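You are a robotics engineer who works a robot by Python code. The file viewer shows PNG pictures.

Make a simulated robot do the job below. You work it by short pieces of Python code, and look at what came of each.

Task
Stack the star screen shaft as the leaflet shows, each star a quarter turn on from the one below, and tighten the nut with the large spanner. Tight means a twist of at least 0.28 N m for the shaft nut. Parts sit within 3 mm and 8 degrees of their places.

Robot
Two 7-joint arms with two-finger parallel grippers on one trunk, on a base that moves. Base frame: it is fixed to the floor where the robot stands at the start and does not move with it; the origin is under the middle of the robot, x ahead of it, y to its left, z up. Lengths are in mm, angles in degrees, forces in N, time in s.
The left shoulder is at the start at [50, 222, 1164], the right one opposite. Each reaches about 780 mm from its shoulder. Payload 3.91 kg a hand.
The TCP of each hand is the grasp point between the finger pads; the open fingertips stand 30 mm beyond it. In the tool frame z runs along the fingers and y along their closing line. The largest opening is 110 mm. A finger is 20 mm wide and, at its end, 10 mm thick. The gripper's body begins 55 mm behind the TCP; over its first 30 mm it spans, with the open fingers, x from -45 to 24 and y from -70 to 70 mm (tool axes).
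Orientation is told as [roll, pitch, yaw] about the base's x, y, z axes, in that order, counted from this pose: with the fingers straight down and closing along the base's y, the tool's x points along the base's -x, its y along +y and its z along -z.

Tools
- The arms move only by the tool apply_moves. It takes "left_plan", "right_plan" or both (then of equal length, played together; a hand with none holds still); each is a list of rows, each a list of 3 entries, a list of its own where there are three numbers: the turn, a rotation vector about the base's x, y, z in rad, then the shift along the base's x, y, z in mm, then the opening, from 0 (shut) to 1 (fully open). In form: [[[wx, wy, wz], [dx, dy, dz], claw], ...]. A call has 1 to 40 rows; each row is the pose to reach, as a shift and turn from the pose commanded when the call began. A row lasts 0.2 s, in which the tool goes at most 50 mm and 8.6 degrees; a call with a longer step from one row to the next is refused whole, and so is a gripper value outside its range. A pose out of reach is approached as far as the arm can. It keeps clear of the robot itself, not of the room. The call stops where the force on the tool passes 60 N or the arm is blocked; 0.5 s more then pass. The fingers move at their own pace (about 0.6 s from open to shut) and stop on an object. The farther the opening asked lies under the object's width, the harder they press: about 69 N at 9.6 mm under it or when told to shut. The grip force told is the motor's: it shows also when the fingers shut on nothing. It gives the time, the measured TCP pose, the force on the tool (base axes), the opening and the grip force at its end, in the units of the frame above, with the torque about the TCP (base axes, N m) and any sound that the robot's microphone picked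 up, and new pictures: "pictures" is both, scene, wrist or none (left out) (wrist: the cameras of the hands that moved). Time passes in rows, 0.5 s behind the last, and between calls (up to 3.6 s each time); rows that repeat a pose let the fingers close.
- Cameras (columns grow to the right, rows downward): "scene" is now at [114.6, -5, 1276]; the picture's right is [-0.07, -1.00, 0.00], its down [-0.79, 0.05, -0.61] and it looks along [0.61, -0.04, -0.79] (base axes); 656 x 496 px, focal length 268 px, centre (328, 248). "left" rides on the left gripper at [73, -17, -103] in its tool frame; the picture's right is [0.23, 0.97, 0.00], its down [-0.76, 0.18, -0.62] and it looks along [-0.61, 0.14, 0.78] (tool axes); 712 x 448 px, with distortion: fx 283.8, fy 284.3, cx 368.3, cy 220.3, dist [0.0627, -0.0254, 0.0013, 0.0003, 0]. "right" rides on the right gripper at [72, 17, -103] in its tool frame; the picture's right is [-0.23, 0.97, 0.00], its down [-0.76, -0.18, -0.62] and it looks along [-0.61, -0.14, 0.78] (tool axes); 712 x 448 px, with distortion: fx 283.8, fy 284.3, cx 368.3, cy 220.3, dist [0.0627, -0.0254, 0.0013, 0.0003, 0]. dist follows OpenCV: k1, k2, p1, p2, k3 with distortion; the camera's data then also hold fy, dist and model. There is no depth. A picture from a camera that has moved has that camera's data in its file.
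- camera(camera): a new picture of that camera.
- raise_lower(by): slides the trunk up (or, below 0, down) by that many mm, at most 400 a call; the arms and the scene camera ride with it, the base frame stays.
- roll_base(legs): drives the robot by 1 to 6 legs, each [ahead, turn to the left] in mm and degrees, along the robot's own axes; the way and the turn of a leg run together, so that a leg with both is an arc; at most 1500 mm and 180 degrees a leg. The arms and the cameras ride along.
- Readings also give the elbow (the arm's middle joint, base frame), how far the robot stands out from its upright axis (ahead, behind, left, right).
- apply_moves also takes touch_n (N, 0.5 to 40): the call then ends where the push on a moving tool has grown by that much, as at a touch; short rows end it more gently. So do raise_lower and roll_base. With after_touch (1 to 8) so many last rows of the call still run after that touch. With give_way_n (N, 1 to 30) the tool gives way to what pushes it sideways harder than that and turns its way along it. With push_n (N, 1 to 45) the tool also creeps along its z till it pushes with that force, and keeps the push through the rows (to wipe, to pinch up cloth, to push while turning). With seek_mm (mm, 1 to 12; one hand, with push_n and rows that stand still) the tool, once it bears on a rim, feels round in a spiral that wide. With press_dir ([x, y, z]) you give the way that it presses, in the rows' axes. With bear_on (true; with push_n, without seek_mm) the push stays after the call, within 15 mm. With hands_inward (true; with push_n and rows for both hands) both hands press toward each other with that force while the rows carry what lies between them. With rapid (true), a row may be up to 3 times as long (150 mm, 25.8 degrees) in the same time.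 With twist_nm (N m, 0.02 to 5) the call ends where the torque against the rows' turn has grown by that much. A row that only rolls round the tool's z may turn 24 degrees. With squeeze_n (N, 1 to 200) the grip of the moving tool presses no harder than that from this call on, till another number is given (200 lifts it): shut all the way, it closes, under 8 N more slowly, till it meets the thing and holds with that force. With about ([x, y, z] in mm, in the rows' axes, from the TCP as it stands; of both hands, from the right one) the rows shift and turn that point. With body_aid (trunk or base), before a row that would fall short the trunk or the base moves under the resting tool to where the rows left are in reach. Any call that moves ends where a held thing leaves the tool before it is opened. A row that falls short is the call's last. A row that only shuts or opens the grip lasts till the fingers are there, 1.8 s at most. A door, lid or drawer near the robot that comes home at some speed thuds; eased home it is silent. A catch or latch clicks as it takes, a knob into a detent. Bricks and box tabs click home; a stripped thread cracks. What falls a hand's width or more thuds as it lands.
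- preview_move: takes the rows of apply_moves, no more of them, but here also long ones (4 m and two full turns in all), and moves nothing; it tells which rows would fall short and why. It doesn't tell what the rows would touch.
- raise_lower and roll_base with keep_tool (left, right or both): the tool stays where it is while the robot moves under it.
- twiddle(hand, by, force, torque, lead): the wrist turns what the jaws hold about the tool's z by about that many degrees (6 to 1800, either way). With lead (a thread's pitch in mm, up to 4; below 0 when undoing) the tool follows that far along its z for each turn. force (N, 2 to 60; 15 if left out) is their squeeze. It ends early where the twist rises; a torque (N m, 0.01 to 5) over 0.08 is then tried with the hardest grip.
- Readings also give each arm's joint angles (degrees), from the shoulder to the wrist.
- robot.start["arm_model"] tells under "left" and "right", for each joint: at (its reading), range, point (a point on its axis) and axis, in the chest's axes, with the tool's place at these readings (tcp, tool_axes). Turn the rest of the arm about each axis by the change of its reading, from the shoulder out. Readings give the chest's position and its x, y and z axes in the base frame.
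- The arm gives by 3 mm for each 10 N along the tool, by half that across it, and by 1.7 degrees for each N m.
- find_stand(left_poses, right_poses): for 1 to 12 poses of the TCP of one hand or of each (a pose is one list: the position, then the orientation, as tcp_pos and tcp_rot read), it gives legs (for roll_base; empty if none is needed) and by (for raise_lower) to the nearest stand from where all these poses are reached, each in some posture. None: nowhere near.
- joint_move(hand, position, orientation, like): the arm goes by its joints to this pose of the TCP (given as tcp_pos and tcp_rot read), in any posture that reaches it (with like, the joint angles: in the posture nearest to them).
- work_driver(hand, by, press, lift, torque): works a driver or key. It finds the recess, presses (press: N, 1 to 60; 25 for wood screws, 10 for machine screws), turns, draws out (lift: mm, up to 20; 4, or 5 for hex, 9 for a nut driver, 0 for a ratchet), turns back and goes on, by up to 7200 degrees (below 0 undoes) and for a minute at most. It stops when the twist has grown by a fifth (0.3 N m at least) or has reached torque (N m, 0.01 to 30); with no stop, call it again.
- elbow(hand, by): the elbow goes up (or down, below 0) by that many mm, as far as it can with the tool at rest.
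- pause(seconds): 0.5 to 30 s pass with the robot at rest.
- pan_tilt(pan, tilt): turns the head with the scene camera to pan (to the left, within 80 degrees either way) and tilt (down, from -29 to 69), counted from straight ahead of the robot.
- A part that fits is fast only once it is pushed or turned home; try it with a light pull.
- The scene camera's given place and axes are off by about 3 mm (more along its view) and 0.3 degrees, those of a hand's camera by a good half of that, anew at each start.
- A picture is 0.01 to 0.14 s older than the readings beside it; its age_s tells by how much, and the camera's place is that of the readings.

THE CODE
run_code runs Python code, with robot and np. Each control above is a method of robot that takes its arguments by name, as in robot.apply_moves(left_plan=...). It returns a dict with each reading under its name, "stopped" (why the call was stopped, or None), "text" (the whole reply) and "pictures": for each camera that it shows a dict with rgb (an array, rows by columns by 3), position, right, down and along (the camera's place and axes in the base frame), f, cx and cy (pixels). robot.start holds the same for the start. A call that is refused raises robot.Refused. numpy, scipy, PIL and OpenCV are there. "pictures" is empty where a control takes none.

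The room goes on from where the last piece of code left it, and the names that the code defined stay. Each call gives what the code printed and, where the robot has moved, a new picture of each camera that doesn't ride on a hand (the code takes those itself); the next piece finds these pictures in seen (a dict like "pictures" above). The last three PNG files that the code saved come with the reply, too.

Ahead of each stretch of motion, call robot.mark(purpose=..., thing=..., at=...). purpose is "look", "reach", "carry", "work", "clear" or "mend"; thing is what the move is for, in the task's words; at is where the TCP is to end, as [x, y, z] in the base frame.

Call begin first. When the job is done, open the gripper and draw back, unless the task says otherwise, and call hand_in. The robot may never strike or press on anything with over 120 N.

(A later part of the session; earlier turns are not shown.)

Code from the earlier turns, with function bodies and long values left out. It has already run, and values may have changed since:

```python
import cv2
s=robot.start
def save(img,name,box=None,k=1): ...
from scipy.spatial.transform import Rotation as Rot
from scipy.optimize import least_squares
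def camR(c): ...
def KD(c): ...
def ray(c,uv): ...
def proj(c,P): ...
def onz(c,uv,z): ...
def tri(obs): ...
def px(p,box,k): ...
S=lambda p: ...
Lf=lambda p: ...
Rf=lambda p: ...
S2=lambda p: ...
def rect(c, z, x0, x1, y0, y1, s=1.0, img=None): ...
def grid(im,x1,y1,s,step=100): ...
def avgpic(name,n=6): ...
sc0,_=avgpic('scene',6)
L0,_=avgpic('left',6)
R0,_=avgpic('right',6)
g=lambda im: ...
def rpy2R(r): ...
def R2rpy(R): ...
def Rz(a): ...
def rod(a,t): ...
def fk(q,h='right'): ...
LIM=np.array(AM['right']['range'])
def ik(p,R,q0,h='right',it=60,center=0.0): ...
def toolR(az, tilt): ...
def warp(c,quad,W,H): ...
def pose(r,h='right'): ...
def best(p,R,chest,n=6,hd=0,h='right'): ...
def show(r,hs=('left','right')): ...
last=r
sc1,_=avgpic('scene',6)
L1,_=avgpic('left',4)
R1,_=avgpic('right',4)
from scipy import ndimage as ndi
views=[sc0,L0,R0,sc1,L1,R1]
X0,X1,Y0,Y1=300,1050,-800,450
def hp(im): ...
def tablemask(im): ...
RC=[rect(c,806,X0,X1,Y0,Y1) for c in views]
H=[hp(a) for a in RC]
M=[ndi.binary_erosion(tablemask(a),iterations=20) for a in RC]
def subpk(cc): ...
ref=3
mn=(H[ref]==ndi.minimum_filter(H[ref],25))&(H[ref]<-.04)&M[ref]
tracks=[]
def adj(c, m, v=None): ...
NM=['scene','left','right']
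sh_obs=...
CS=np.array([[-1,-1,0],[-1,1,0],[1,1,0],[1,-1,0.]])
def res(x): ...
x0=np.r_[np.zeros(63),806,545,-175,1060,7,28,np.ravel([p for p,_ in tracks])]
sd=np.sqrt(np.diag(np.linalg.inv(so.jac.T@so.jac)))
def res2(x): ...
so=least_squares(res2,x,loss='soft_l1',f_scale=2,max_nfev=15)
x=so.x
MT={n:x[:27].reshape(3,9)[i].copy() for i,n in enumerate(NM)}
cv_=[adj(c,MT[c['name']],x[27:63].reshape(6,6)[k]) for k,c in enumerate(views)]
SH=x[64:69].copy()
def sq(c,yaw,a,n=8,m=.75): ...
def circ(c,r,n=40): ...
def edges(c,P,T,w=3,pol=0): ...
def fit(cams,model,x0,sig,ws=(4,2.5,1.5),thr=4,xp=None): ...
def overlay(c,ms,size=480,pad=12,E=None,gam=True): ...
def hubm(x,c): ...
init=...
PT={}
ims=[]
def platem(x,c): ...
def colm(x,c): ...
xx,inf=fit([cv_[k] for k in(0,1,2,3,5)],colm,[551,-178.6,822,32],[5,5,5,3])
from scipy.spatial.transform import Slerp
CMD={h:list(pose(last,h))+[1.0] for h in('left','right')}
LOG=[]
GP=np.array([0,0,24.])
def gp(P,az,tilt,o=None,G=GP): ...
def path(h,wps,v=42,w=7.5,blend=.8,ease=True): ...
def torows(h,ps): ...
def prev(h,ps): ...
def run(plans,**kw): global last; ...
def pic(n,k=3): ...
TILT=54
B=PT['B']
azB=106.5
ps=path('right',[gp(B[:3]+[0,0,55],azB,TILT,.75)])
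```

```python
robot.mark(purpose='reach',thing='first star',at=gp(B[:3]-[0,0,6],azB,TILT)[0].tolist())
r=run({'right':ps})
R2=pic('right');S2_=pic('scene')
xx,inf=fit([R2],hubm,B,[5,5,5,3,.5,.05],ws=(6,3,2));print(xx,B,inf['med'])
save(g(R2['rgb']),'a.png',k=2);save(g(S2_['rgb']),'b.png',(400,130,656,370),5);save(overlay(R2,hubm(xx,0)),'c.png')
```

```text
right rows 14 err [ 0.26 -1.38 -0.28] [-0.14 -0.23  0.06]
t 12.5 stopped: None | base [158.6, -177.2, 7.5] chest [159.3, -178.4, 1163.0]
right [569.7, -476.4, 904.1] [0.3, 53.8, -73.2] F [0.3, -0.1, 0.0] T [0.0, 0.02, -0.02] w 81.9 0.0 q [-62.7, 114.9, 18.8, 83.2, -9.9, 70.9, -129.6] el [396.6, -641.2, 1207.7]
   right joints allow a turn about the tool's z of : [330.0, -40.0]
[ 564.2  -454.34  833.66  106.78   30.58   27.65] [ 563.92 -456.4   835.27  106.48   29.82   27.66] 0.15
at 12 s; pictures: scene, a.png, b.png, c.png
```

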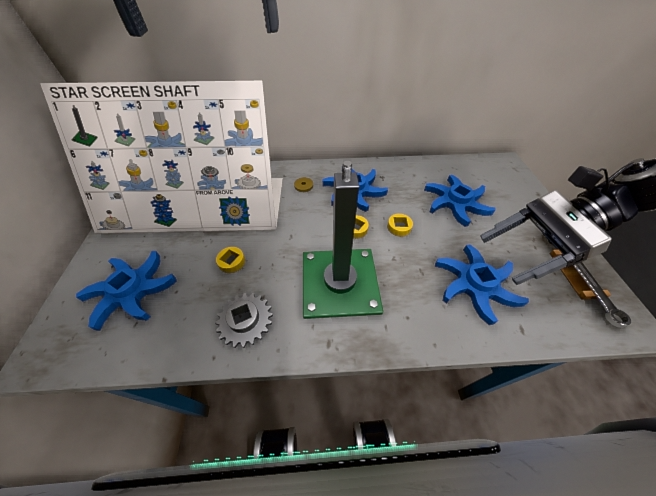

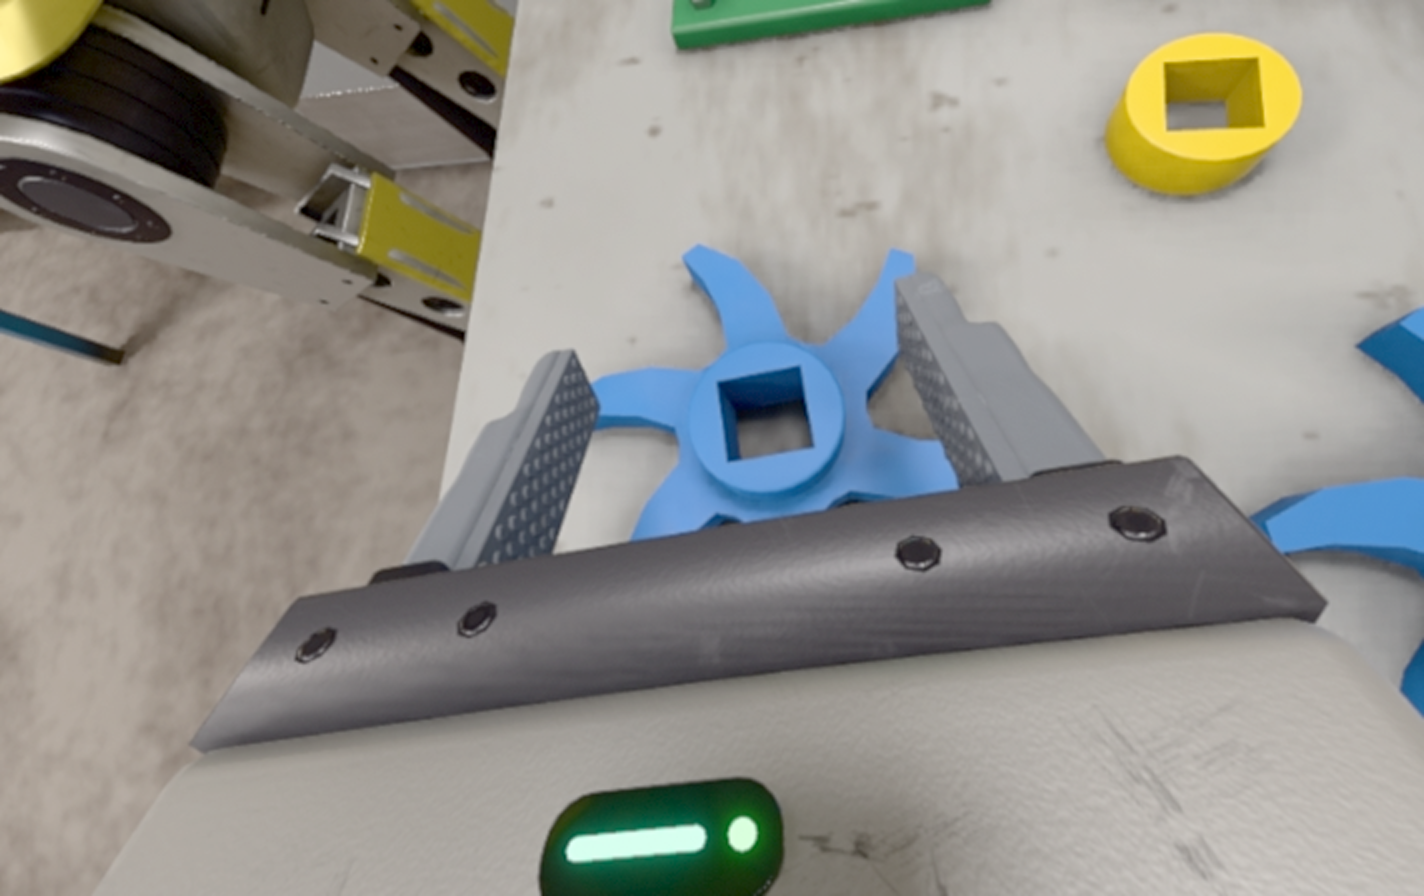

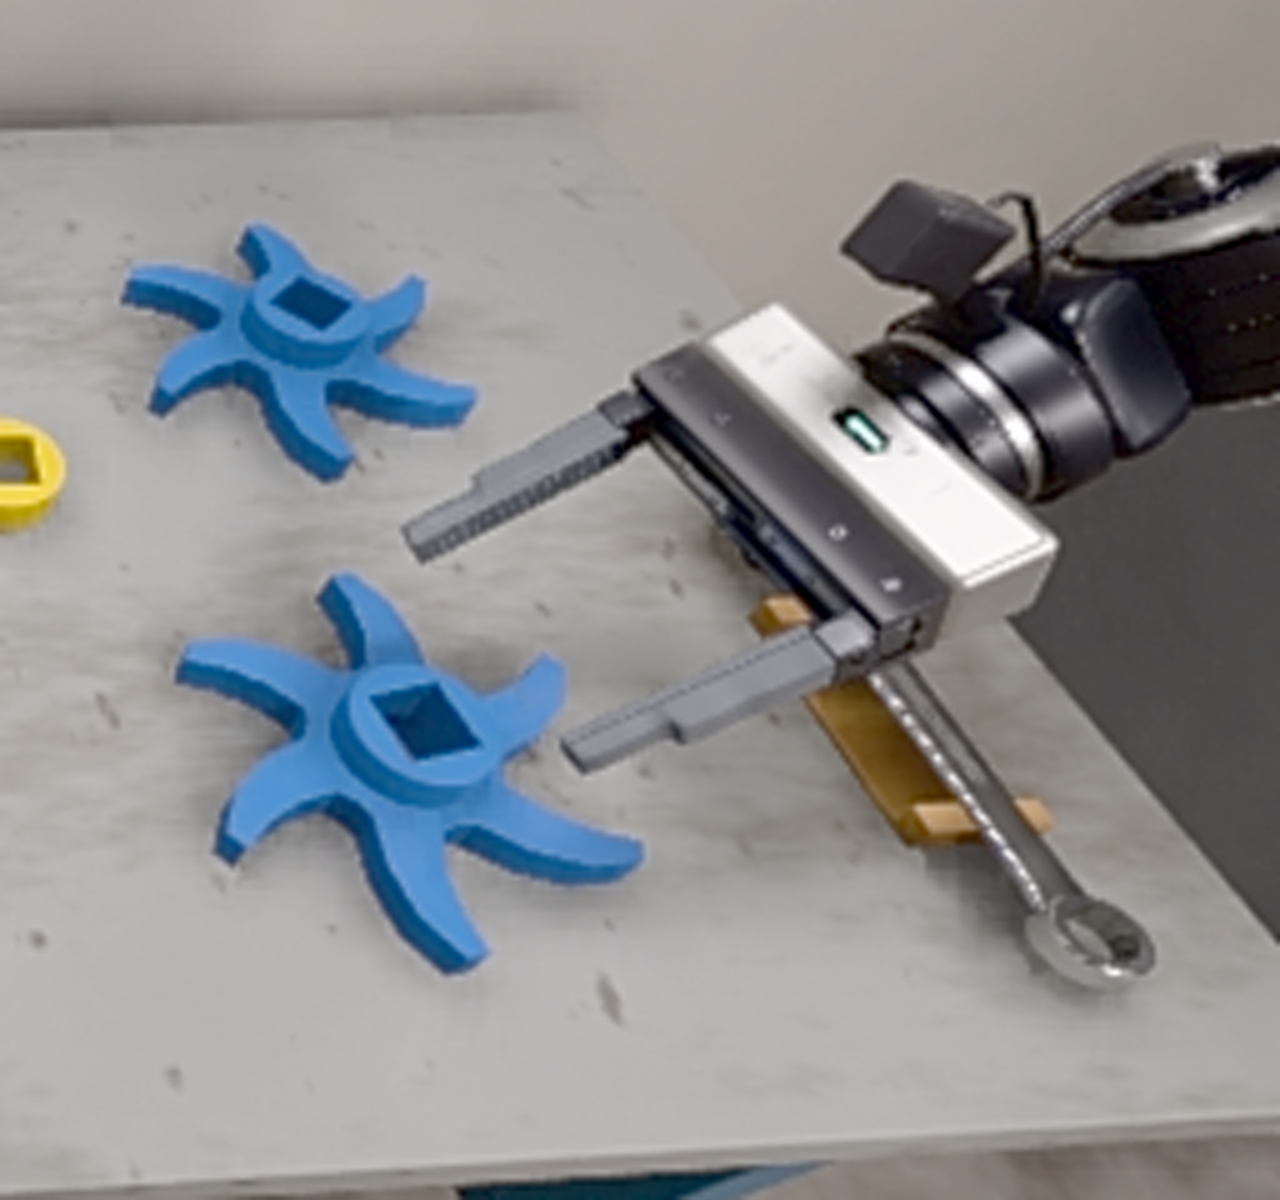

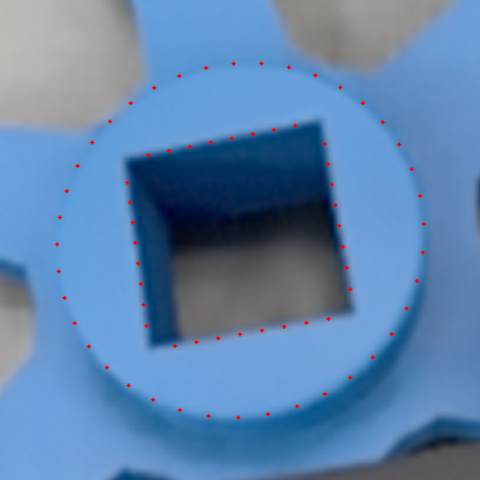

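```python
def tips(r,h):
    p,R=pose(r,h);w=r[h+'_gripper_width']/2
    return p+np.array([[x,y,z] for y in(-w,w) for x in(-10,10) for z in (30,20,10,0)])@R.T
P=tips(last,'right')
save(np.hstack([overlay(R2,[(P[:8],)],600,25),overlay(R2,[(P[8:],)],600,25)]),'a.png')
save(overlay(S2_,[(P,)],900,12),'b.png')
```

```text
at 12 s; pictures: a.png, b.png
```

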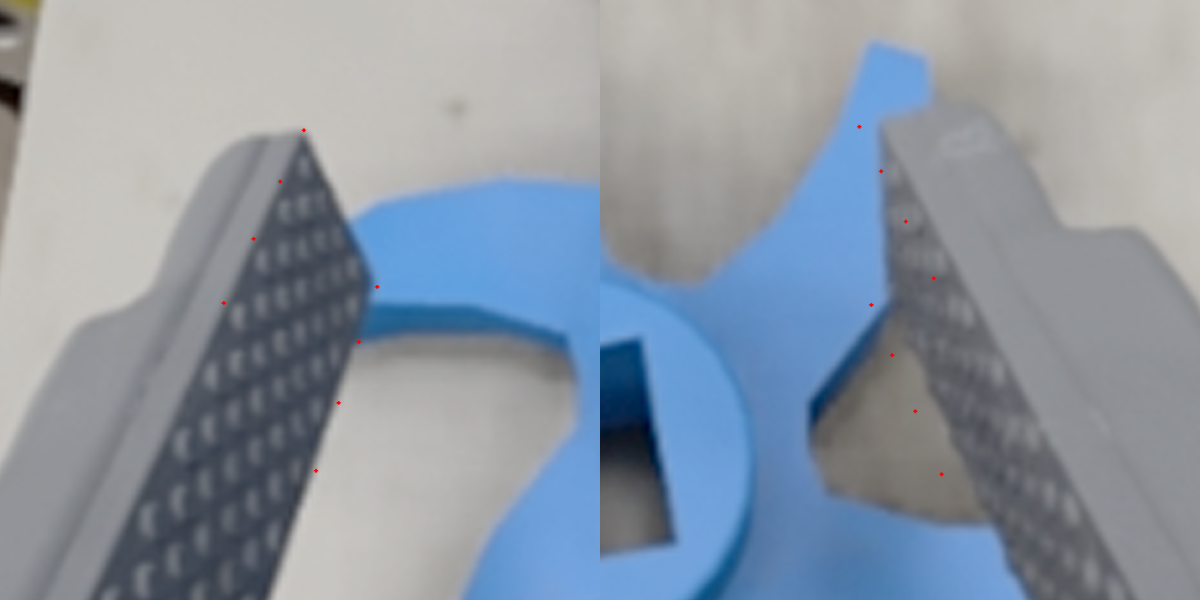

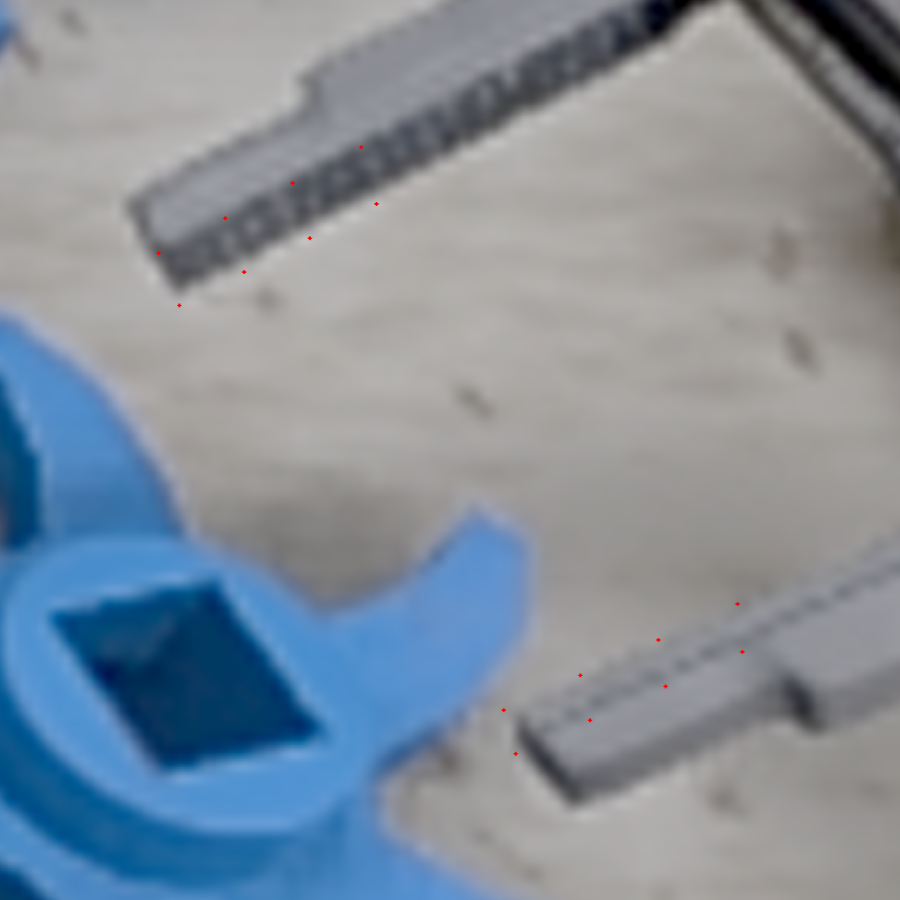

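```python
def fwd(az): return Rz(az)[:,0]
def hold(h,o=None,n=1,p=None):
    p=p or CMD[h];return [[p[0],p[1],p[2] if o is None else o]]*n
tg=gp(np.array([563.3,-454.2,834.5-6])+1.5*fwd(azB),azB,TILT,.66)
ps=path('right',[tg],v=25);ps+=hold('right',0,1,ps[-1])
r=run({'right':ps})
R3=pic('right')
xx,inf=fit([R3],hubm,[564,-454.5,834,106.7,30.5,27.65],[5,5,5,3,.5,.05],ws=(8,3,2));print(xx,inf['med'])
save(g(R3['rgb']),'a.png',k=2);save(overlay(R3,hubm(xx,0)),'c.png')
def inhand(c,r,h,x):
    p,R=pose(r,h);return R.T@(x[:3]-p),R.T@Rz(x[3])
print(inhand(R3,r,'right',xx));R3r=r
```

```text
right rows 5 err [-0.19 -1.72 29.69] [-0.03 -0.25  0.08]
  cmd reset to the reading
t 13.4 stopped: None | base [158.6, -177.2, 7.5] chest [159.2, -178.7, 1162.9]
right [568.2, -473.1, 872.3] [0.4, 53.9, -73.1] F [0.8, 0.2, -0.8] T [0.0, 0.0, -0.02] w 73.8 0.2 q [-66.4, 131.8, -0.5, 80.3, 16.8, 70.2, -150.6] el [453.5, -589.4, 1224.5]
   right hand out of reach, approached as far as the arm can : row 3 (row 3: joint 1 at its end (1 is at the shoulder); short by 18.0 mm and 0.0 degrees)
   right joints allow a turn about the tool's z of : [320.0, -20.0]
[ 563.88 -455.16  834.93  106.8    30.61   27.65] 0.18
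(array([-19.34,   0.83,  36.91]), array([[ 0.59,  0.  ,  0.81],
       [-0.  , -1.  ,  0.  ],
       [ 0.81, -0.01, -0.59]]))
at 13 s; pictures: scene, a.png, c.png
```

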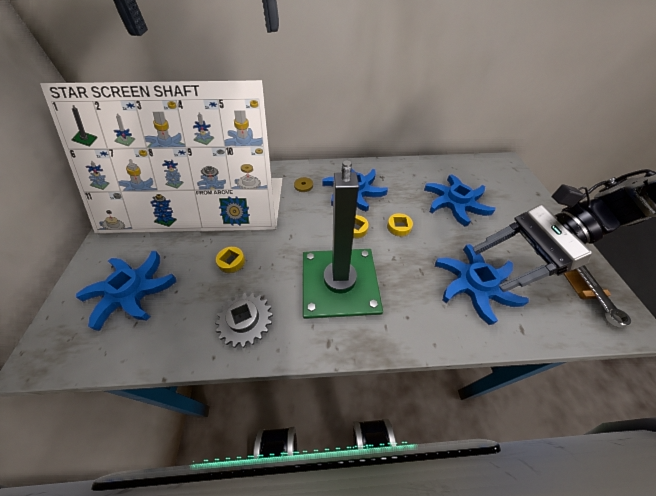

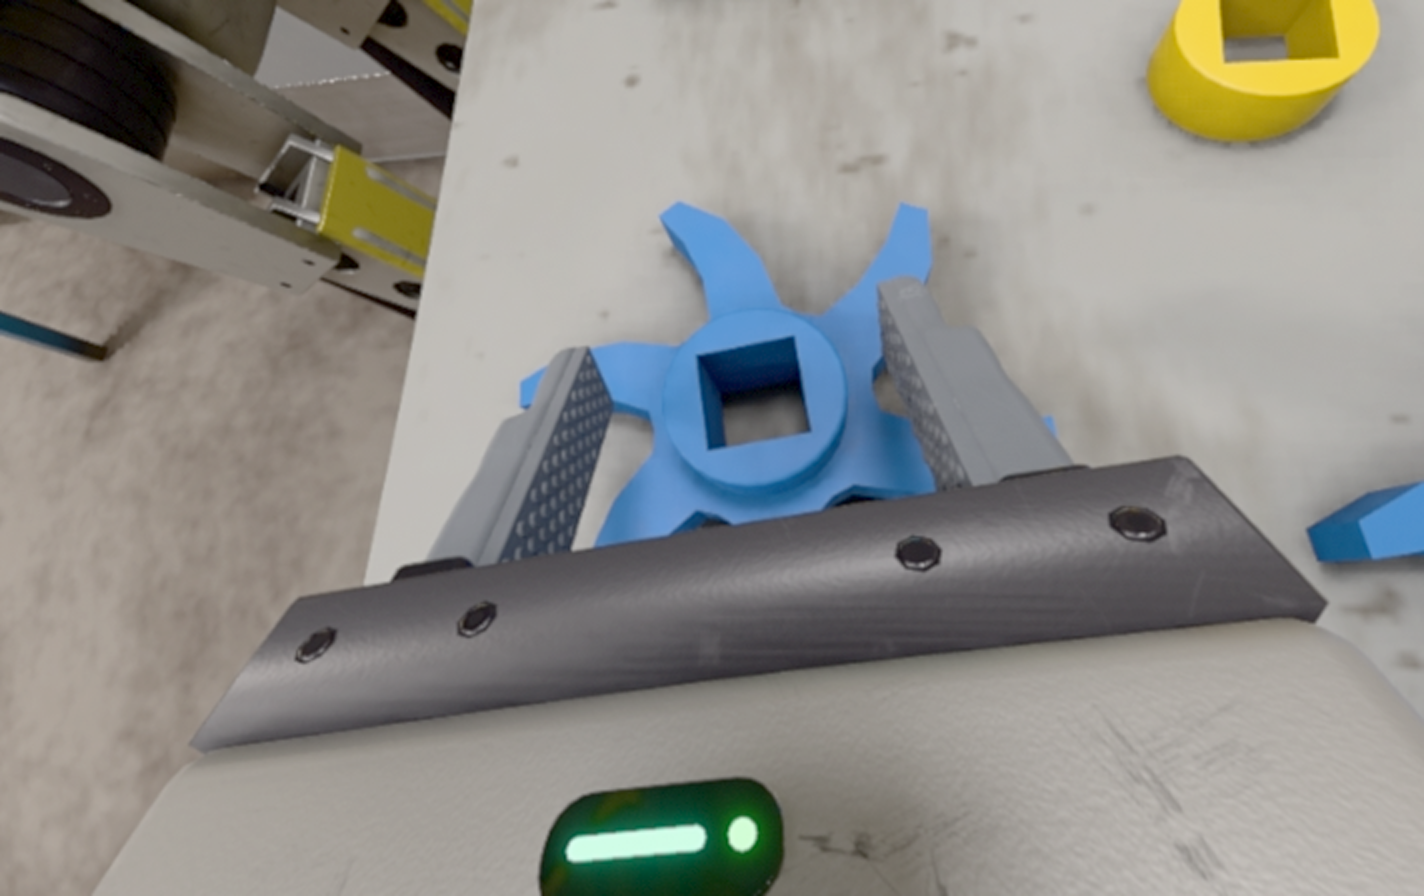

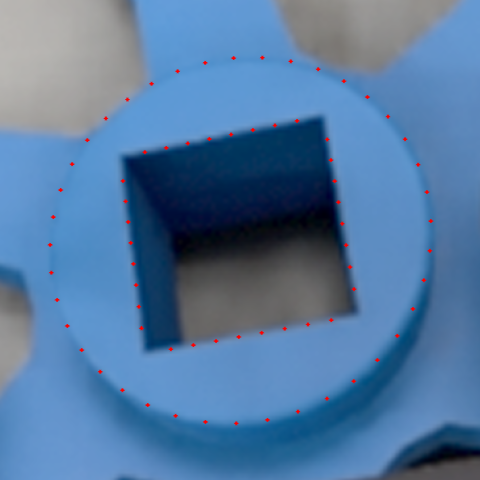

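```python
CH=np.array([159.3,-178.5,1163.0]);HD=7.47
def simq(h,q,ps,sub=3):
    q=np.array(q,float);out=[]
    for p,R,o in ps:
        q,e,m=ik(Rz(-HD)@(p-CH),Rz(-HD)@R,q,h);out.append((q,e,m,Rz(HD)@fk(q,h)[2][3]+CH))
    return out
sv=CMD['right'];CMD['right']=[np.array([485.7,-416,1220.4]),rpy2R([0,0,7.47]),1]
pp=path('right',[gp(B[:3]+[0,0,55],azB,TILT,.75)]);CMD['right']=sv
print(simq('right',[0.8,129,32.1,114.4,-41,97.3,-140.9],pp)[-1])
def swivel(h,q,n=14,st=10):
    res=[]
    for sg in(1,-1):
        qq=np.array(q,float);p,R,_,_=fk(qq,h);pv=None
        for i in range(n):
            t,Rt,pts,ax=fk(qq,h);J=np.r_[np.cross(ax,t-pts).T/200,ax.T];v=np.linalg.svd(J)[2][-1]
            v=v*np.sign(v@pv) if pv is not None else v*sg;pv=v
            qq,e,m=ik(p,R,qq+st*v,h)
            if m<=0 and i>0: break
            res.append((sg*(i+1),qq,m,Rz(HD)@fk(qq,h)[2][3]+CH))
    return sorted(res,key=lambda a:a[0])
for a in swivel('right',last['right_joint angles'],12,20): print(a[0],np.round(a[1]),round(a[2]),np.round(a[3]))
```

```text
(array([ -63.38,  114.13,   20.4 ,   83.33,  -10.95,   70.87, -128.58]), np.float64(2.306678265372157e-05), np.float64(2.6216314912151546), array([ 394.56, -642.88, 1203.64]))
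-1 [ -66.  138.   -7.   80.   26.   72. -157.] 0 [ 470. -566. 1234.]
1 [ -66.  126.    7.   80.    8.   69. -145.] 0 [ 438. -607. 1217.]
at 13 s; pictures: none, as the robot has not moved
```

```python
L0_=LIM.copy();LIM[0,0]=-170
for a in swivel('right',last['right_joint angles'],16,20): print(a[0],np.round(a[1]),round(a[2]),np.round(a[3]))
LIM[:]=L0_
```

```text
-1 [ -67.  140.  -10.   80.   29.   74. -159.] 7 [ 477. -556. 1232.]
1 [ -67.  124.   10.   80.    5.   69. -142.] 23 [ 432. -614. 1210.]
2 [ -71.  117.   22.   80.   -7.   69. -134.] 30 [ 412. -633. 1192.]
3 [ -78.  112.   35.   80.  -16.   70. -128.] 35 [ 395. -646. 1173.]
4 [ -87.  108.   50.   80.  -23.   72. -123.] 39 [ 382. -653. 1155.]
5 [ -98.  106.   65.   80.  -29.   73. -119.] 41 [ 372. -658. 1140.]
6 [-110.  105.   80.   80.  -34.   75. -116.] 40 [ 365. -660. 1127.]
7 [-121.  105.   95.   80.  -38.   77. -114.] 38 [ 358. -661. 1114.]
8 [-133.  106.  110.   80.  -42.   79. -111.] 36 [ 351. -661. 1100.]
9 [-144.  108.  125.   80.  -47.   82. -108.] 22 [ 344. -660. 1084.]
10 [-154.  111.  140.   80.  -53.   86. -105.] 7 [ 337. -656. 1064.]
at 13 s; pictures: none, as the robot has not moved
```

```python
CH0=CH.copy();CH=CH0-[0,0,29]
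sv=list(CMD['right']);CMD['right']=[sv[0]-[0,0,29],sv[1],0]
SC=np.r_[SH[:2],0];SY=6.6;ZS=SH[2]
azP=96.4
pp=path('right',[gp([564,-455,930],azB,TILT)])
o=simq('right',last['right_joint angles'],pp);print('lift',o[-1]);qa=o[-1][0]
pp2=path('right',[gp([564,-455,930],azB,TILT),gp(SC+[0,0,1130]-110*fwd(azP),azP,TILT),gp(SC+[0,0,1130],azP,TILT),gp(SC+[0,0,860],azP,TILT)])
for a in simq('right',last['right_joint angles'],pp2): print(np.round(a[0]),round(a[1],1),np.round(a[3]))
tg=gp(SC+[0,0,1130]-110*fwd(azP),azP,TILT)
qb=simq('right',[60,60,-50,110,-55,60,-40],[tg])[0][0]
for a in swivel('right',qb,6,15):
    dev=[];
    for t in np.linspace(0,1,11):
        p,R,_,_=fk(qa+(a[1]-qa)*t);dev.append(Rz(HD)@(p+R@GP)+CH)
    print(a[0],np.round(a[1]),np.round(a[3]),np.round(dev[2]),np.round(dev[5]),np.round(dev[8]))
CMD['right']=sv;CH=CH0
```

```text
lift (array([ -43.71,  133.69,  -11.28,   88.79,   14.32,   75.34, -142.42]), np.float64(1.0073747381494549e-05), np.float64(13.311968820778532), array([ 419.1 , -588.36, 1267.05]))
[ -61.  132.   -3.   83.   16.   71. -149.] 0.0 [ 448. -590. 1211.]
[ -52.  132.   -8.   86.   15.   73. -146.] 0.0 [ 433. -591. 1241.]
[ -43.  134.  -11.   90.   15.   74. -142.] 0.0 [ 419. -587. 1269.]
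[ -36.  137.  -13.   95.   16.   73. -138.] 0.0 [ 406. -579. 1294.]
[ -30.  140.  -13.  100.   19.   71. -134.] 0.0 [ 393. -568. 1318.]
[ -25.  143.  -12.  104.   22.   69. -130.] 0.0 [ 379. -556. 1340.]
[ -21.  147.  -10.  107.   25.   68. -125.] 0.0 [ 365. -542. 1359.]
[ -16.  147.   -5.  109.   25.   66. -117.] 0.0 [ 348. -543. 1367.]
[ -14.  147.    1.  110.   24.   63. -108.] 0.0 [ 337. -543. 1372.]
[ -14.  147.    8.  111.   24.   58. -102.] 0.0 [ 339. -540. 1372.]
[-18. 147.  17. 113.  23.  52. -97.] 0.0 [ 353. -536. 1369.]
[-23. 147.  24. 114.  21.  45. -94.] 0.0 [ 371. -532. 1362.]
[-28. 147.  25. 116.  22.  40. -98.] 0.0 [ 391. -530. 1350.]
[ -34.  145.   26.  118.   21.   35. -103.] 0.0 [ 413. -533. 1330.]
[ -42.  144.   27.  118.   21.   30. -108.] 0.0 [ 435. -535. 1306.]
[ -50.  143.   29.  117.   20.   26. -113.] 0.0 [ 456. -537. 1277.]
[ -59.  142.   31.  116.   20.   23. -118.] 0.0 [ 473. -538. 1244.]
[ -66.  143.   31.  113.   25.   22. -128.] 4.7 [ 488. -532. 1218.]
[ -66.  147.   27.  111.   41.   24. -143.] 19.4 [ 496. -514. 1221.]
-6 [ 127.   70. -110.  109.  -31.   66.  -56.] [ 373. -650. 1200.] [ 555. -521.  987.] [ 556. -479. 1009.] [ 573. -348. 1075.]
-5 [118.  71. -99. 109. -34.  68. -53.] [ 378. -651. 1185.] [ 555. -515.  986.] [ 555. -478. 1010.] [ 572. -355. 1074.]
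-4 [108.  71. -88. 109. -37.  70. -50.] [ 383. -650. 1171.] [ 555. -509.  985.] [ 553. -476. 1012.] [ 571. -359. 1073.]
-3 [ 99.  70. -77. 109. -40.  72. -48.] [ 388. -649. 1157.] [ 554. -503.  983.] [ 552. -472. 1012.] [ 569. -362. 1071.]
-2 [ 90.  69. -66. 109. -43.  74. -45.] [ 394. -647. 1142.] [ 554. -497.  982.] [ 550. -467. 1013.] [ 567. -363. 1070.]
-1 [ 81.  68. -55. 109. -47.  76. -42.] [ 400. -642. 1126.] [ 552. -490.  980.] [ 547. -461. 1012.] [ 565. -363. 1068.]
1 [ 66.  61. -34. 109. -54.  84. -36.] [ 418. -625. 1086.] [ 548. -478.  977.] [ 539. -448. 1011.] [ 558. -360. 1064.]
2 [ 60.  55. -25. 109. -59.  89. -32.] [ 429. -609. 1062.] [ 544. -473.  977.] [ 533. -441. 1010.] [ 554. -358. 1062.]
3 [ 56.  48. -16. 109. -64.  96. -29.] [ 443. -587. 1037.] [ 540. -469.  977.] [ 525. -437. 1009.] [ 549. -356. 1059.]
4 [ 54.  41.  -8. 109. -69. 104. -25.] [ 456. -557. 1015.] [ 535. -466.  978.] [ 516. -433. 1009.] [ 544. -355. 1057.]
5 [ 53.  32.  -1. 109. -74. 112. -22.] [ 469. -521.  997.] [ 530. -463.  981.] [ 508. -432. 1009.] [ 541. -355. 1054.]
at 13 s; pictures: none, as the robot has not moved
```

```python
r=robot.raise_lower(by=-29);last=r;show(r)
CH=np.array([159.3,-178.5,r['chest position'][2]])
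for h in CMD: CMD[h][0]=CMD[h][0]-[0,0,29]
print(CMD['right'][0])
if abs(r['right_tcp_pos'][2]-843.3)<2.5 and np.linalg.norm(r['right_force'])<4:
    r=run({'right':hold('right',0)})
R4=pic('right');R4r=r
xx,inf=fit([R4],hubm,[564,-455,834.9,106.7,30.5,27.65],[5,5,5,3,.5,.05],ws=(8,3,2));print(xx,inf['med'])
save(g(R4['rgb']),'a.png',k=2);save(overlay(R4,hubm(xx,0)),'c.png')
print(inhand(R4,r,'right',xx));XB=xx
```

```text
t 14.5 stopped: None | base [158.6, -177.2, 7.5] chest [159.9, -178.7, 1136.3]
left [573.7, -43.3, 1203.8] [0.0, -0.2, 7.5] F [0.4, -0.2, -0.4] T [0.01, 0.04, 0.01] w 109.9 0.1 q [127.2, 21.3, -94.4, 78.4, -57.3, 105.5, -119.6] el [394.0, 164.3, 1306.3]
right [568.4, -472.8, 842.9] [0.1, 53.8, -73.2] F [-0.3, -0.8, -0.5] T [-0.01, 0.01, -0.05] w 73.8 0.1 q [-66.7, 131.6, 0.0, 80.2, 16.4, 70.1, -150.3] el [454.5, -590.5, 1195.6]
[ 568.2 -473.1  843.3]
right rows 1 err [0.  0.1 0.1] [0.04 0.2  0.04]
t 15.4 stopped: None | base [158.6, -177.2, 7.5] chest [159.9, -178.7, 1136.2]
right [568.2, -473.0, 843.4] [0.1, 54.0, -73.3] F [0.4, -1.6, 0.1] T [0.15, 0.09, 0.12] w 54.8 68.7 q [-66.4, 131.3, -0.1, 80.4, 16.4, 69.9, -150.2] el [453.4, -590.5, 1196.8]
   left_mean force : [0.27, 0.05, -0.04]
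   right_mean force : [-0.25, -0.12, 0.65]
   right joints allow a turn about the tool's z of : [320.0, -20.0]
[ 563.95 -455.53  833.77  106.42   30.77   27.65] 0.14
(array([ 2.77,  0.92, 20.19]), array([[ 0.59,  0.  ,  0.81],
       [ 0.  , -1.  ,  0.  ],
       [ 0.81,  0.  , -0.59]]))
at 15 s; pictures: scene, a.png, c.png
```

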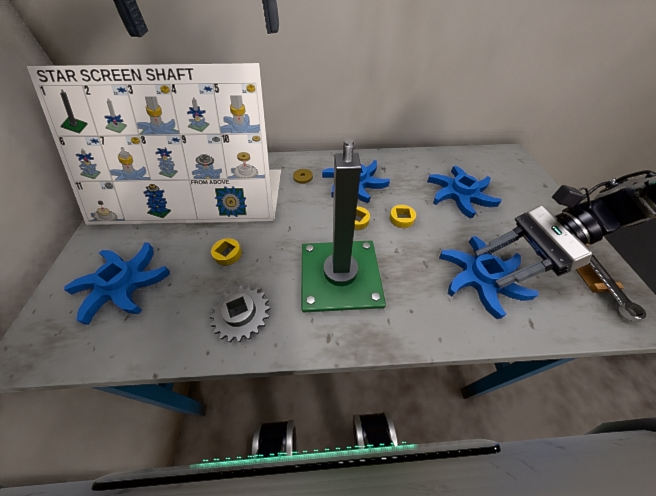

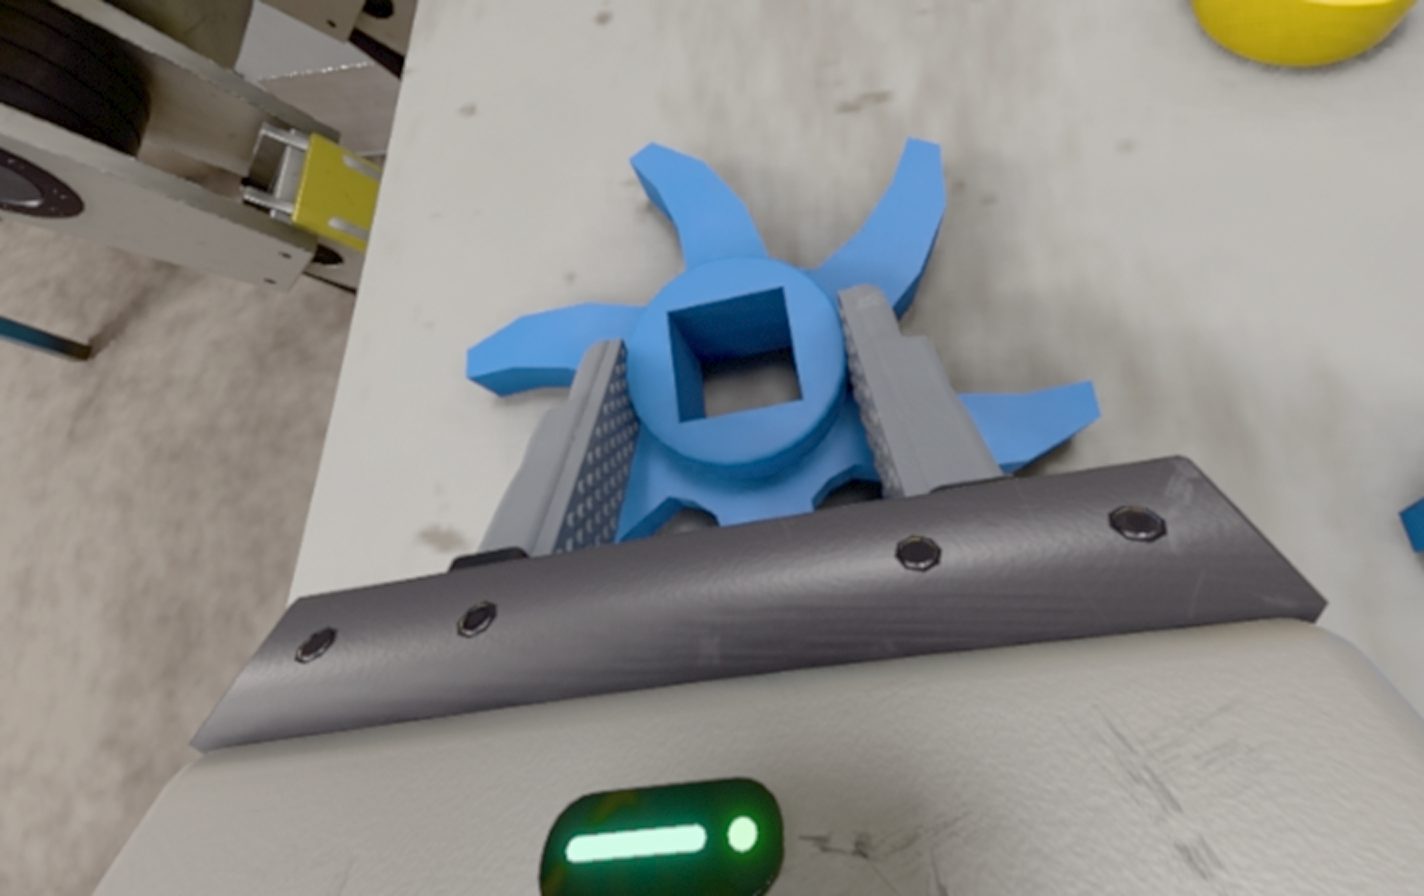

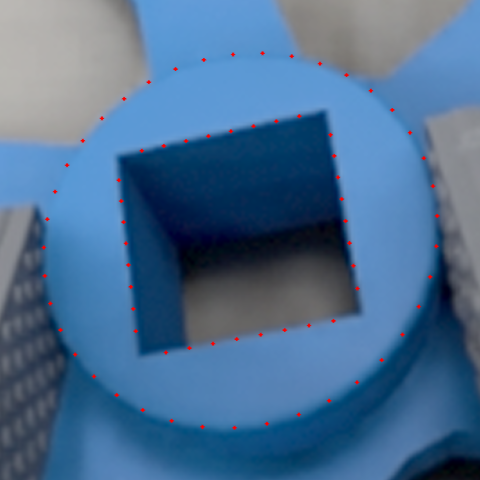

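```python
robot.mark(purpose='carry',thing='first star',at=gp(SC+[0,0,860],azP,TILT)[0].tolist())
ps=path('right',[[CMD['right'][0]+[0,0,100],CMD['right'][1],0]])
t=prev('right',ps);print(t)
assert 'every row' in t
r=run({'right':ps})
tg=gp(SC+[0,0,1128]-118*fwd(azP),azP,TILT,0)
r=robot.joint_move(hand='right',position=tg[0].tolist(),orientation=R2rpy(tg[1]).tolist(),like=[85,68,-60,109,-45,75,-44]);last=r;CMD['right']=tg
show(r,['right']);print(tg[0],R2rpy(tg[1]))
R5=pic('right');R5r=r
save(g(R5['rgb']),'a.png',k=2)
```

```text
every row is in reach
right rows 4 err [ 0.  -2.1  1.2] [-0.03  0.11 -0.14]
t 16.6 stopped: None | base [158.6, -177.2, 7.5] chest [160.3, -178.5, 1132.5]
right [568.2, -475.2, 944.5] [0.2, 53.9, -73.4] F [-0.1, -0.2, -2.8] T [-0.07, 0.0, 0.0] w 54.8 68.8 q [-42.4, 130.4, -8.9, 89.4, 10.0, 74.2, -139.3] el [411.5, -601.3, 1261.8]
   right joints allow a turn about the tool's z of : [320.0, -60.0]
t 21.3 stopped: None | base [158.6, -177.2, 7.5] chest [159.7, -179.1, 1135.9]
right [567.0, -314.4, 1142.0] [-0.2, 54.0, -83.8] F [-0.1, 0.1, -2.3] T [-0.04, -0.02, 0.0] w 54.8 69.3 q [81.3, 69.1, -56.2, 109.2, -45.6, 76.4, -44.0] el [396.2, -647.7, 1129.0]
[ 566.22 -314.98 1142.11] [ -0.   54.  -83.6]
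at 21 s; pictures: scene, a.png
```

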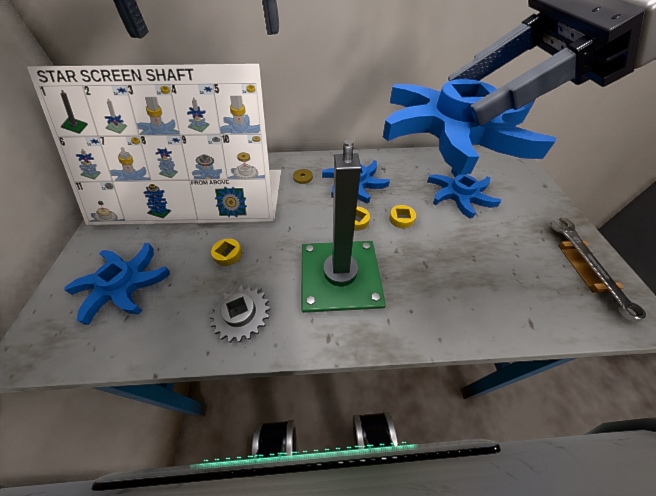

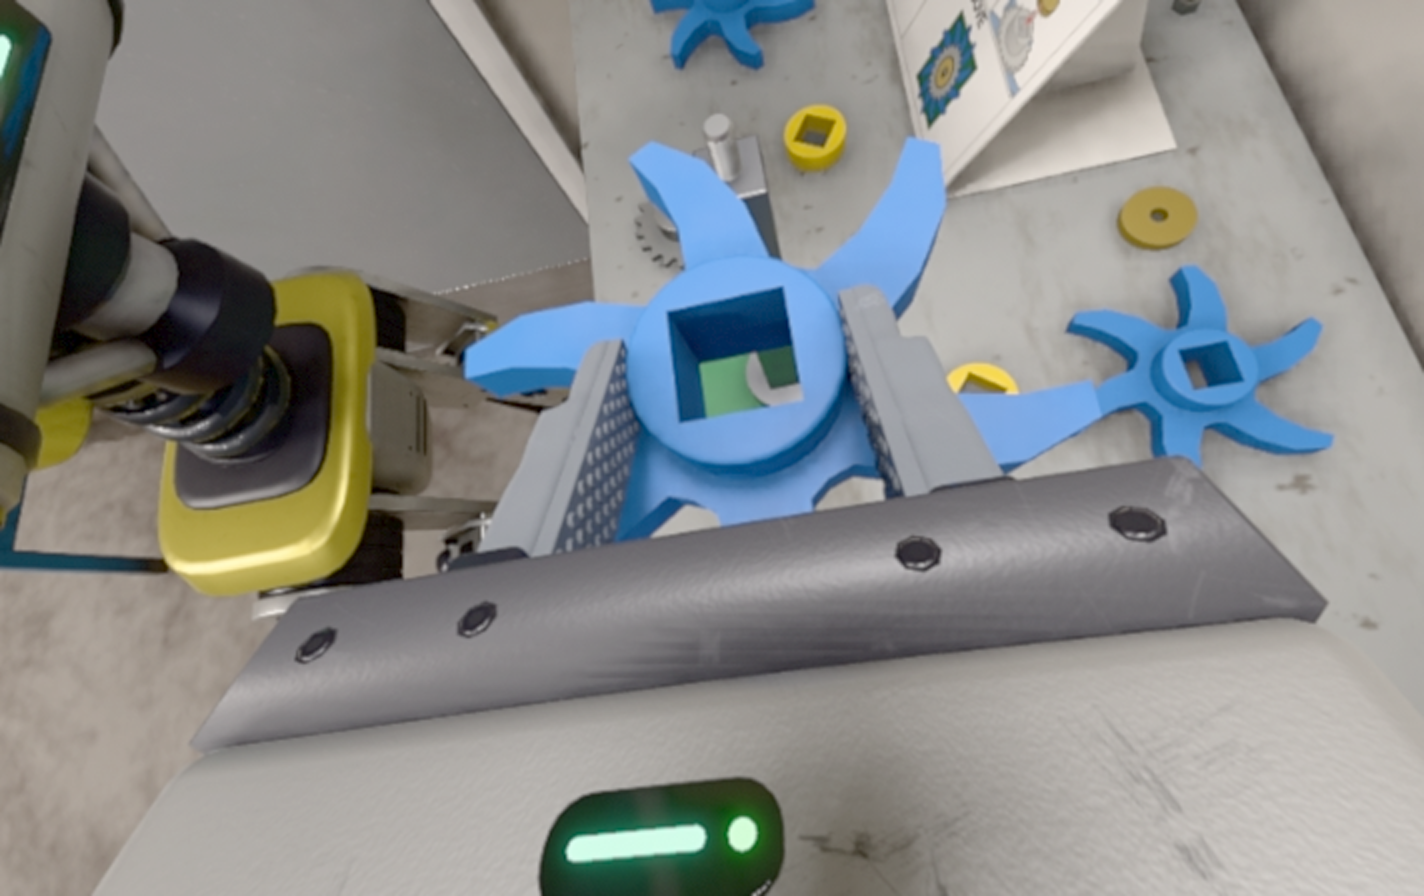

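```python
print('nut?',onz(R5,[593,2.5],803))
def studm(x,c): return [circ(x[:3],x[3],16)]
S5=pic('scene')
xs,inf=fit([cv_[1],cv_[3],cv_[5],S5],studm,[550.9,-178.4,1081,5],[2,2,3,1],ws=(2,1.5));print('stud',xs,inf['med'])
xs5,inf=fit([R5],studm,xs,[3,3,.01,.3],ws=(3,1.5));print('stud R5',xs5,inf['med'])
def shm(x,c): return [sq(x[:3],x[3],x[4])]
x2,inf=fit([cv_[1],cv_[3],cv_[5],S5],shm,SH,[2,2,2,1,1],ws=(2,1.5));print('shaft',x2,inf['med'])
def held(c,r,h,t,Rp,rad=27.65):
    p,R=pose(r,h);M=R@Rp
    x,inf=fit([c],hubm,[*(p+R@t),np.degrees(np.arctan2(M[1,0],M[0,0])),30.8,rad],[5,5,5,3,.3,.05],ws=(6,3,2))
    return x,inf['med']
tB,RB=inhand(R4,R4r,'right',XB)
xh,md=held(R5,R5r,'right',tB,RB);print(xh,md,inhand(R5,R5r,'right',xh)[0])
xh2,inf=fit([S5],hubm,xh,[5,5,5,3,.3,.05]);print('by scene',xh2)
save(np.hstack([overlay(c,studm(xs,0)+shm(x2,0),380,8) for c in (cv_[1],cv_[5],S5,R5)]),'a.png')
save(g(R5['rgb']),'b.png',(500,0,680,130),7)
save(overlay(S5,hubm(xh,0),700,40),'c.png')
```

```text
nut? [[906.09 127.64 803.  ]]
stud [ 550.96 -178.4  1082.67    4.87] 0.15
stud R5 [ 551.05 -178.78 1082.67    4.92] 0.09
shaft [ 550.82 -178.11 1057.89    7.11   29.9 ] 0.2
[ 564.22 -296.1  1132.48   96.16   30.69   27.65] 0.19 [ 3.16 -0.71 20.56]
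by scene [ 569.72 -298.06 1131.28   96.31   30.5    27.65]
at 21 s; pictures: a.png, b.png, c.png
```

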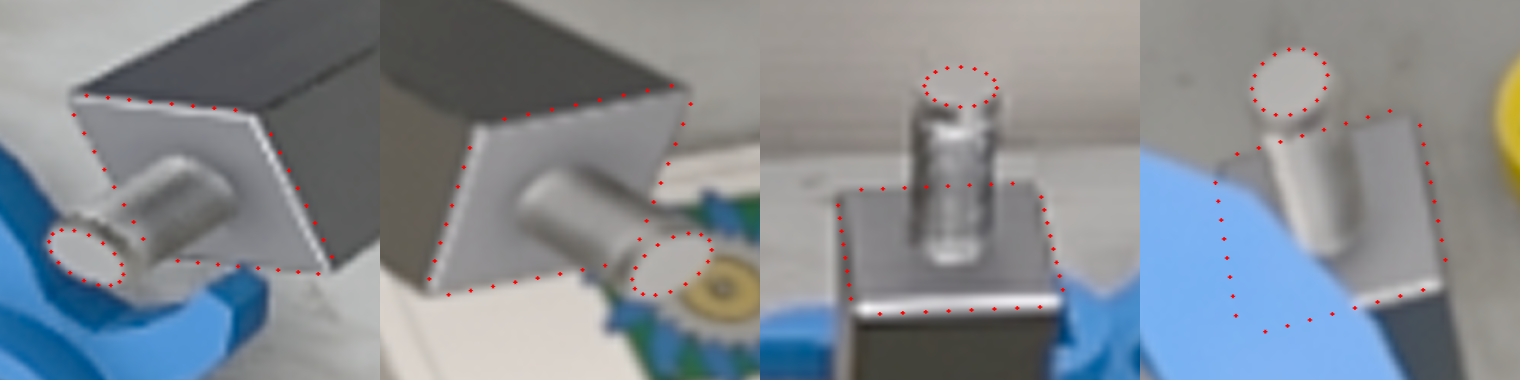

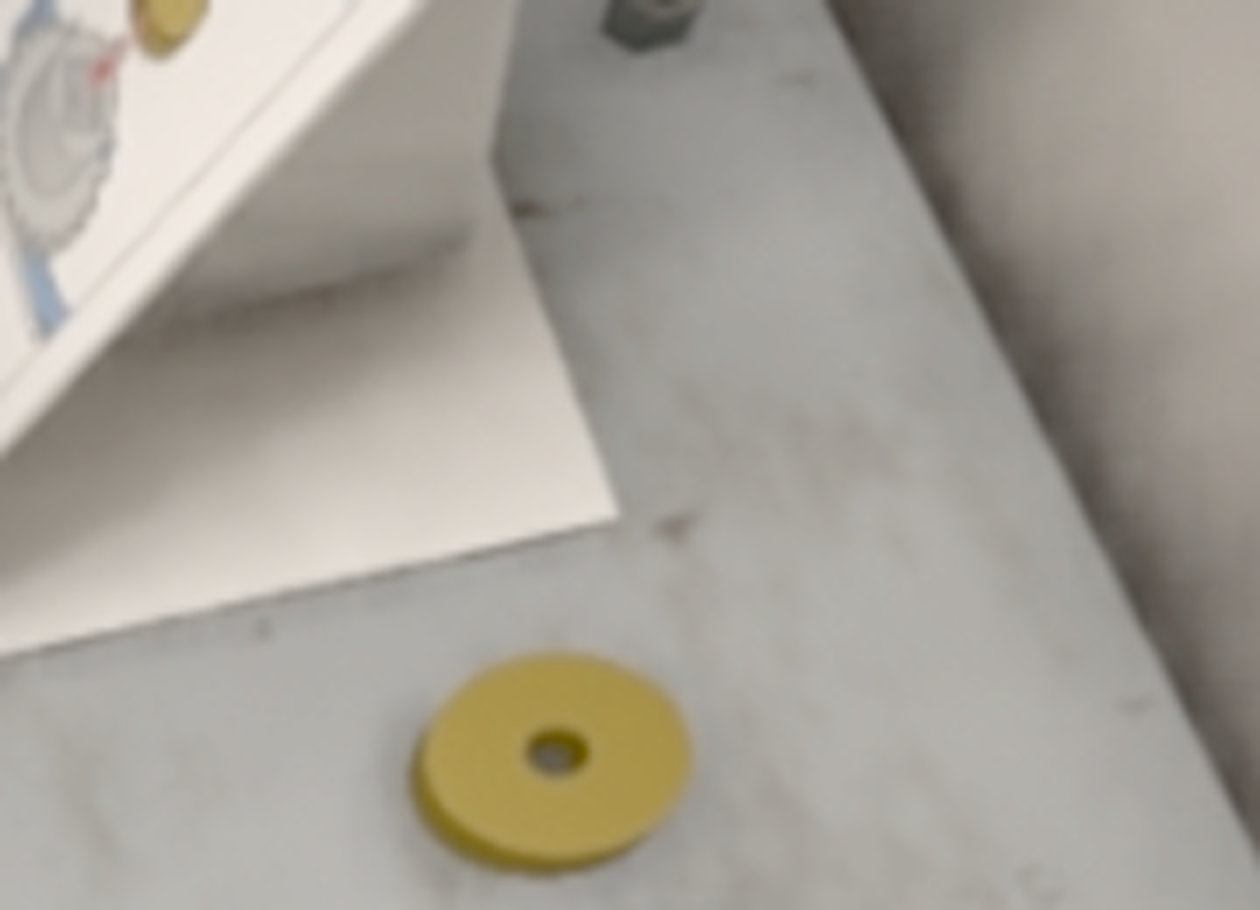

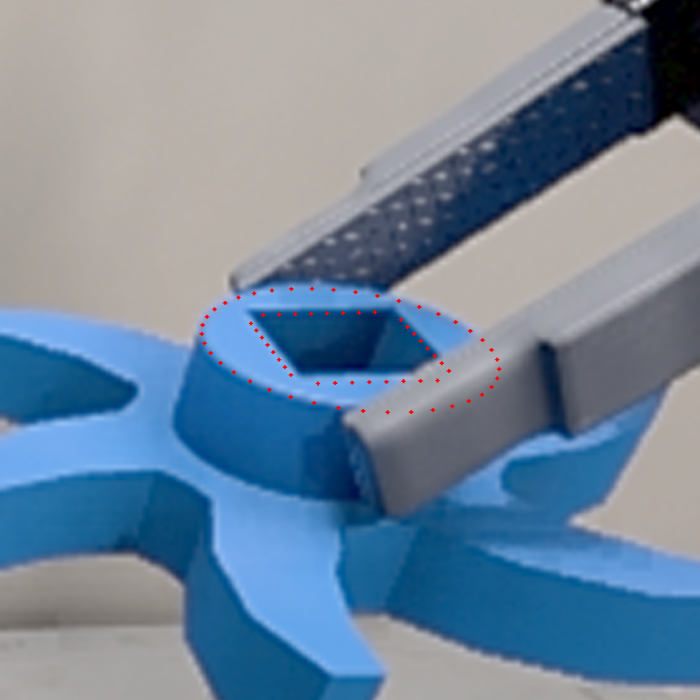

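```python
for c,r_ in((R4,R4r),(R5,R5r),(R3,R3r)):
    p,R=pose(r_);print(R.T@(c['raw']['position']-p))
p,R=pose(s);CT={}
for h,c in(('left',L0),('right',R0)):
    p,R=pose(s,h);CT[h]=(R.T@(c['position']-p),R.T@camR(c));print(CT[h][0])
SY=6.5;ZST=1082.67
def moved(h,P,dP,dyaw,base=None):
    # pose that shifts the point P (riding on the tool) by dP and turns it about the vertical by dyaw
    p,R,o=base or CMD[h];return [P+dP+Rz(dyaw)@(p-P),Rz(dyaw)@R,o]
dy=96.5-xh[3];d=np.array([551.0,-178.7,1098.5])-xh[:3]
ps=path('right',[moved('right',xh[:3],d*[1,1,.1],dy)],v=35)
sv=CMD['right'];CMD['right']=ps[-1];ps+=hold('right')+path('right',[moved('right',xh[:3],d,dy,sv)],v=16);CMD['right']=sv
t=prev('right',ps);print(t);assert 'every row' in t
r=run({'right':ps})
R6=pic('right');S6=pic('scene')
xh6,md=held(R6,r,'right',tB,RB);print(xh6,md)
xs6,inf=fit([R6],studm,xs,[3,3,.01,.3],ws=(4,2,1.5));print('stud',xs6,inf['med'])
save(overlay(R6,hubm(xh6,0)+studm(xs6,0),900),'a.png')
```

```text
[  71.58   17.02 -103.9 ]
[  71.59   15.97 -103.13]
[  72.61   17.27 -103.81]
[  73.93  -16.57 -103.2 ]
[  72.8   15.4 -102.3]
every row is in reach
right rows 9 err [-0.31 -0.34  0.67] [-0.11  0.11  0.02]
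t 23.5 stopped: None | base [158.6, -177.2, 7.5] chest [158.8, -179.6, 1135.3]
right [552.8, -197.9, 1108.8] [-0.2, 53.9, -83.4] F [0.3, 0.2, -3.1] T [-0.07, 0.05, -0.02] w 54.8 68.9 q [82.8, 53.6, -63.8, 115.4, -59.8, 62.1, -29.5] el [456.2, -594.5, 1123.2]
   right joints allow a turn about the tool's z of : [250.0, -150.0]
[ 551.99 -180.02 1099.16   97.11   30.87   27.65] 0.19
stud [ 552.12 -179.17 1082.67    5.02] 0.1
at 24 s; pictures: scene, a.png
```

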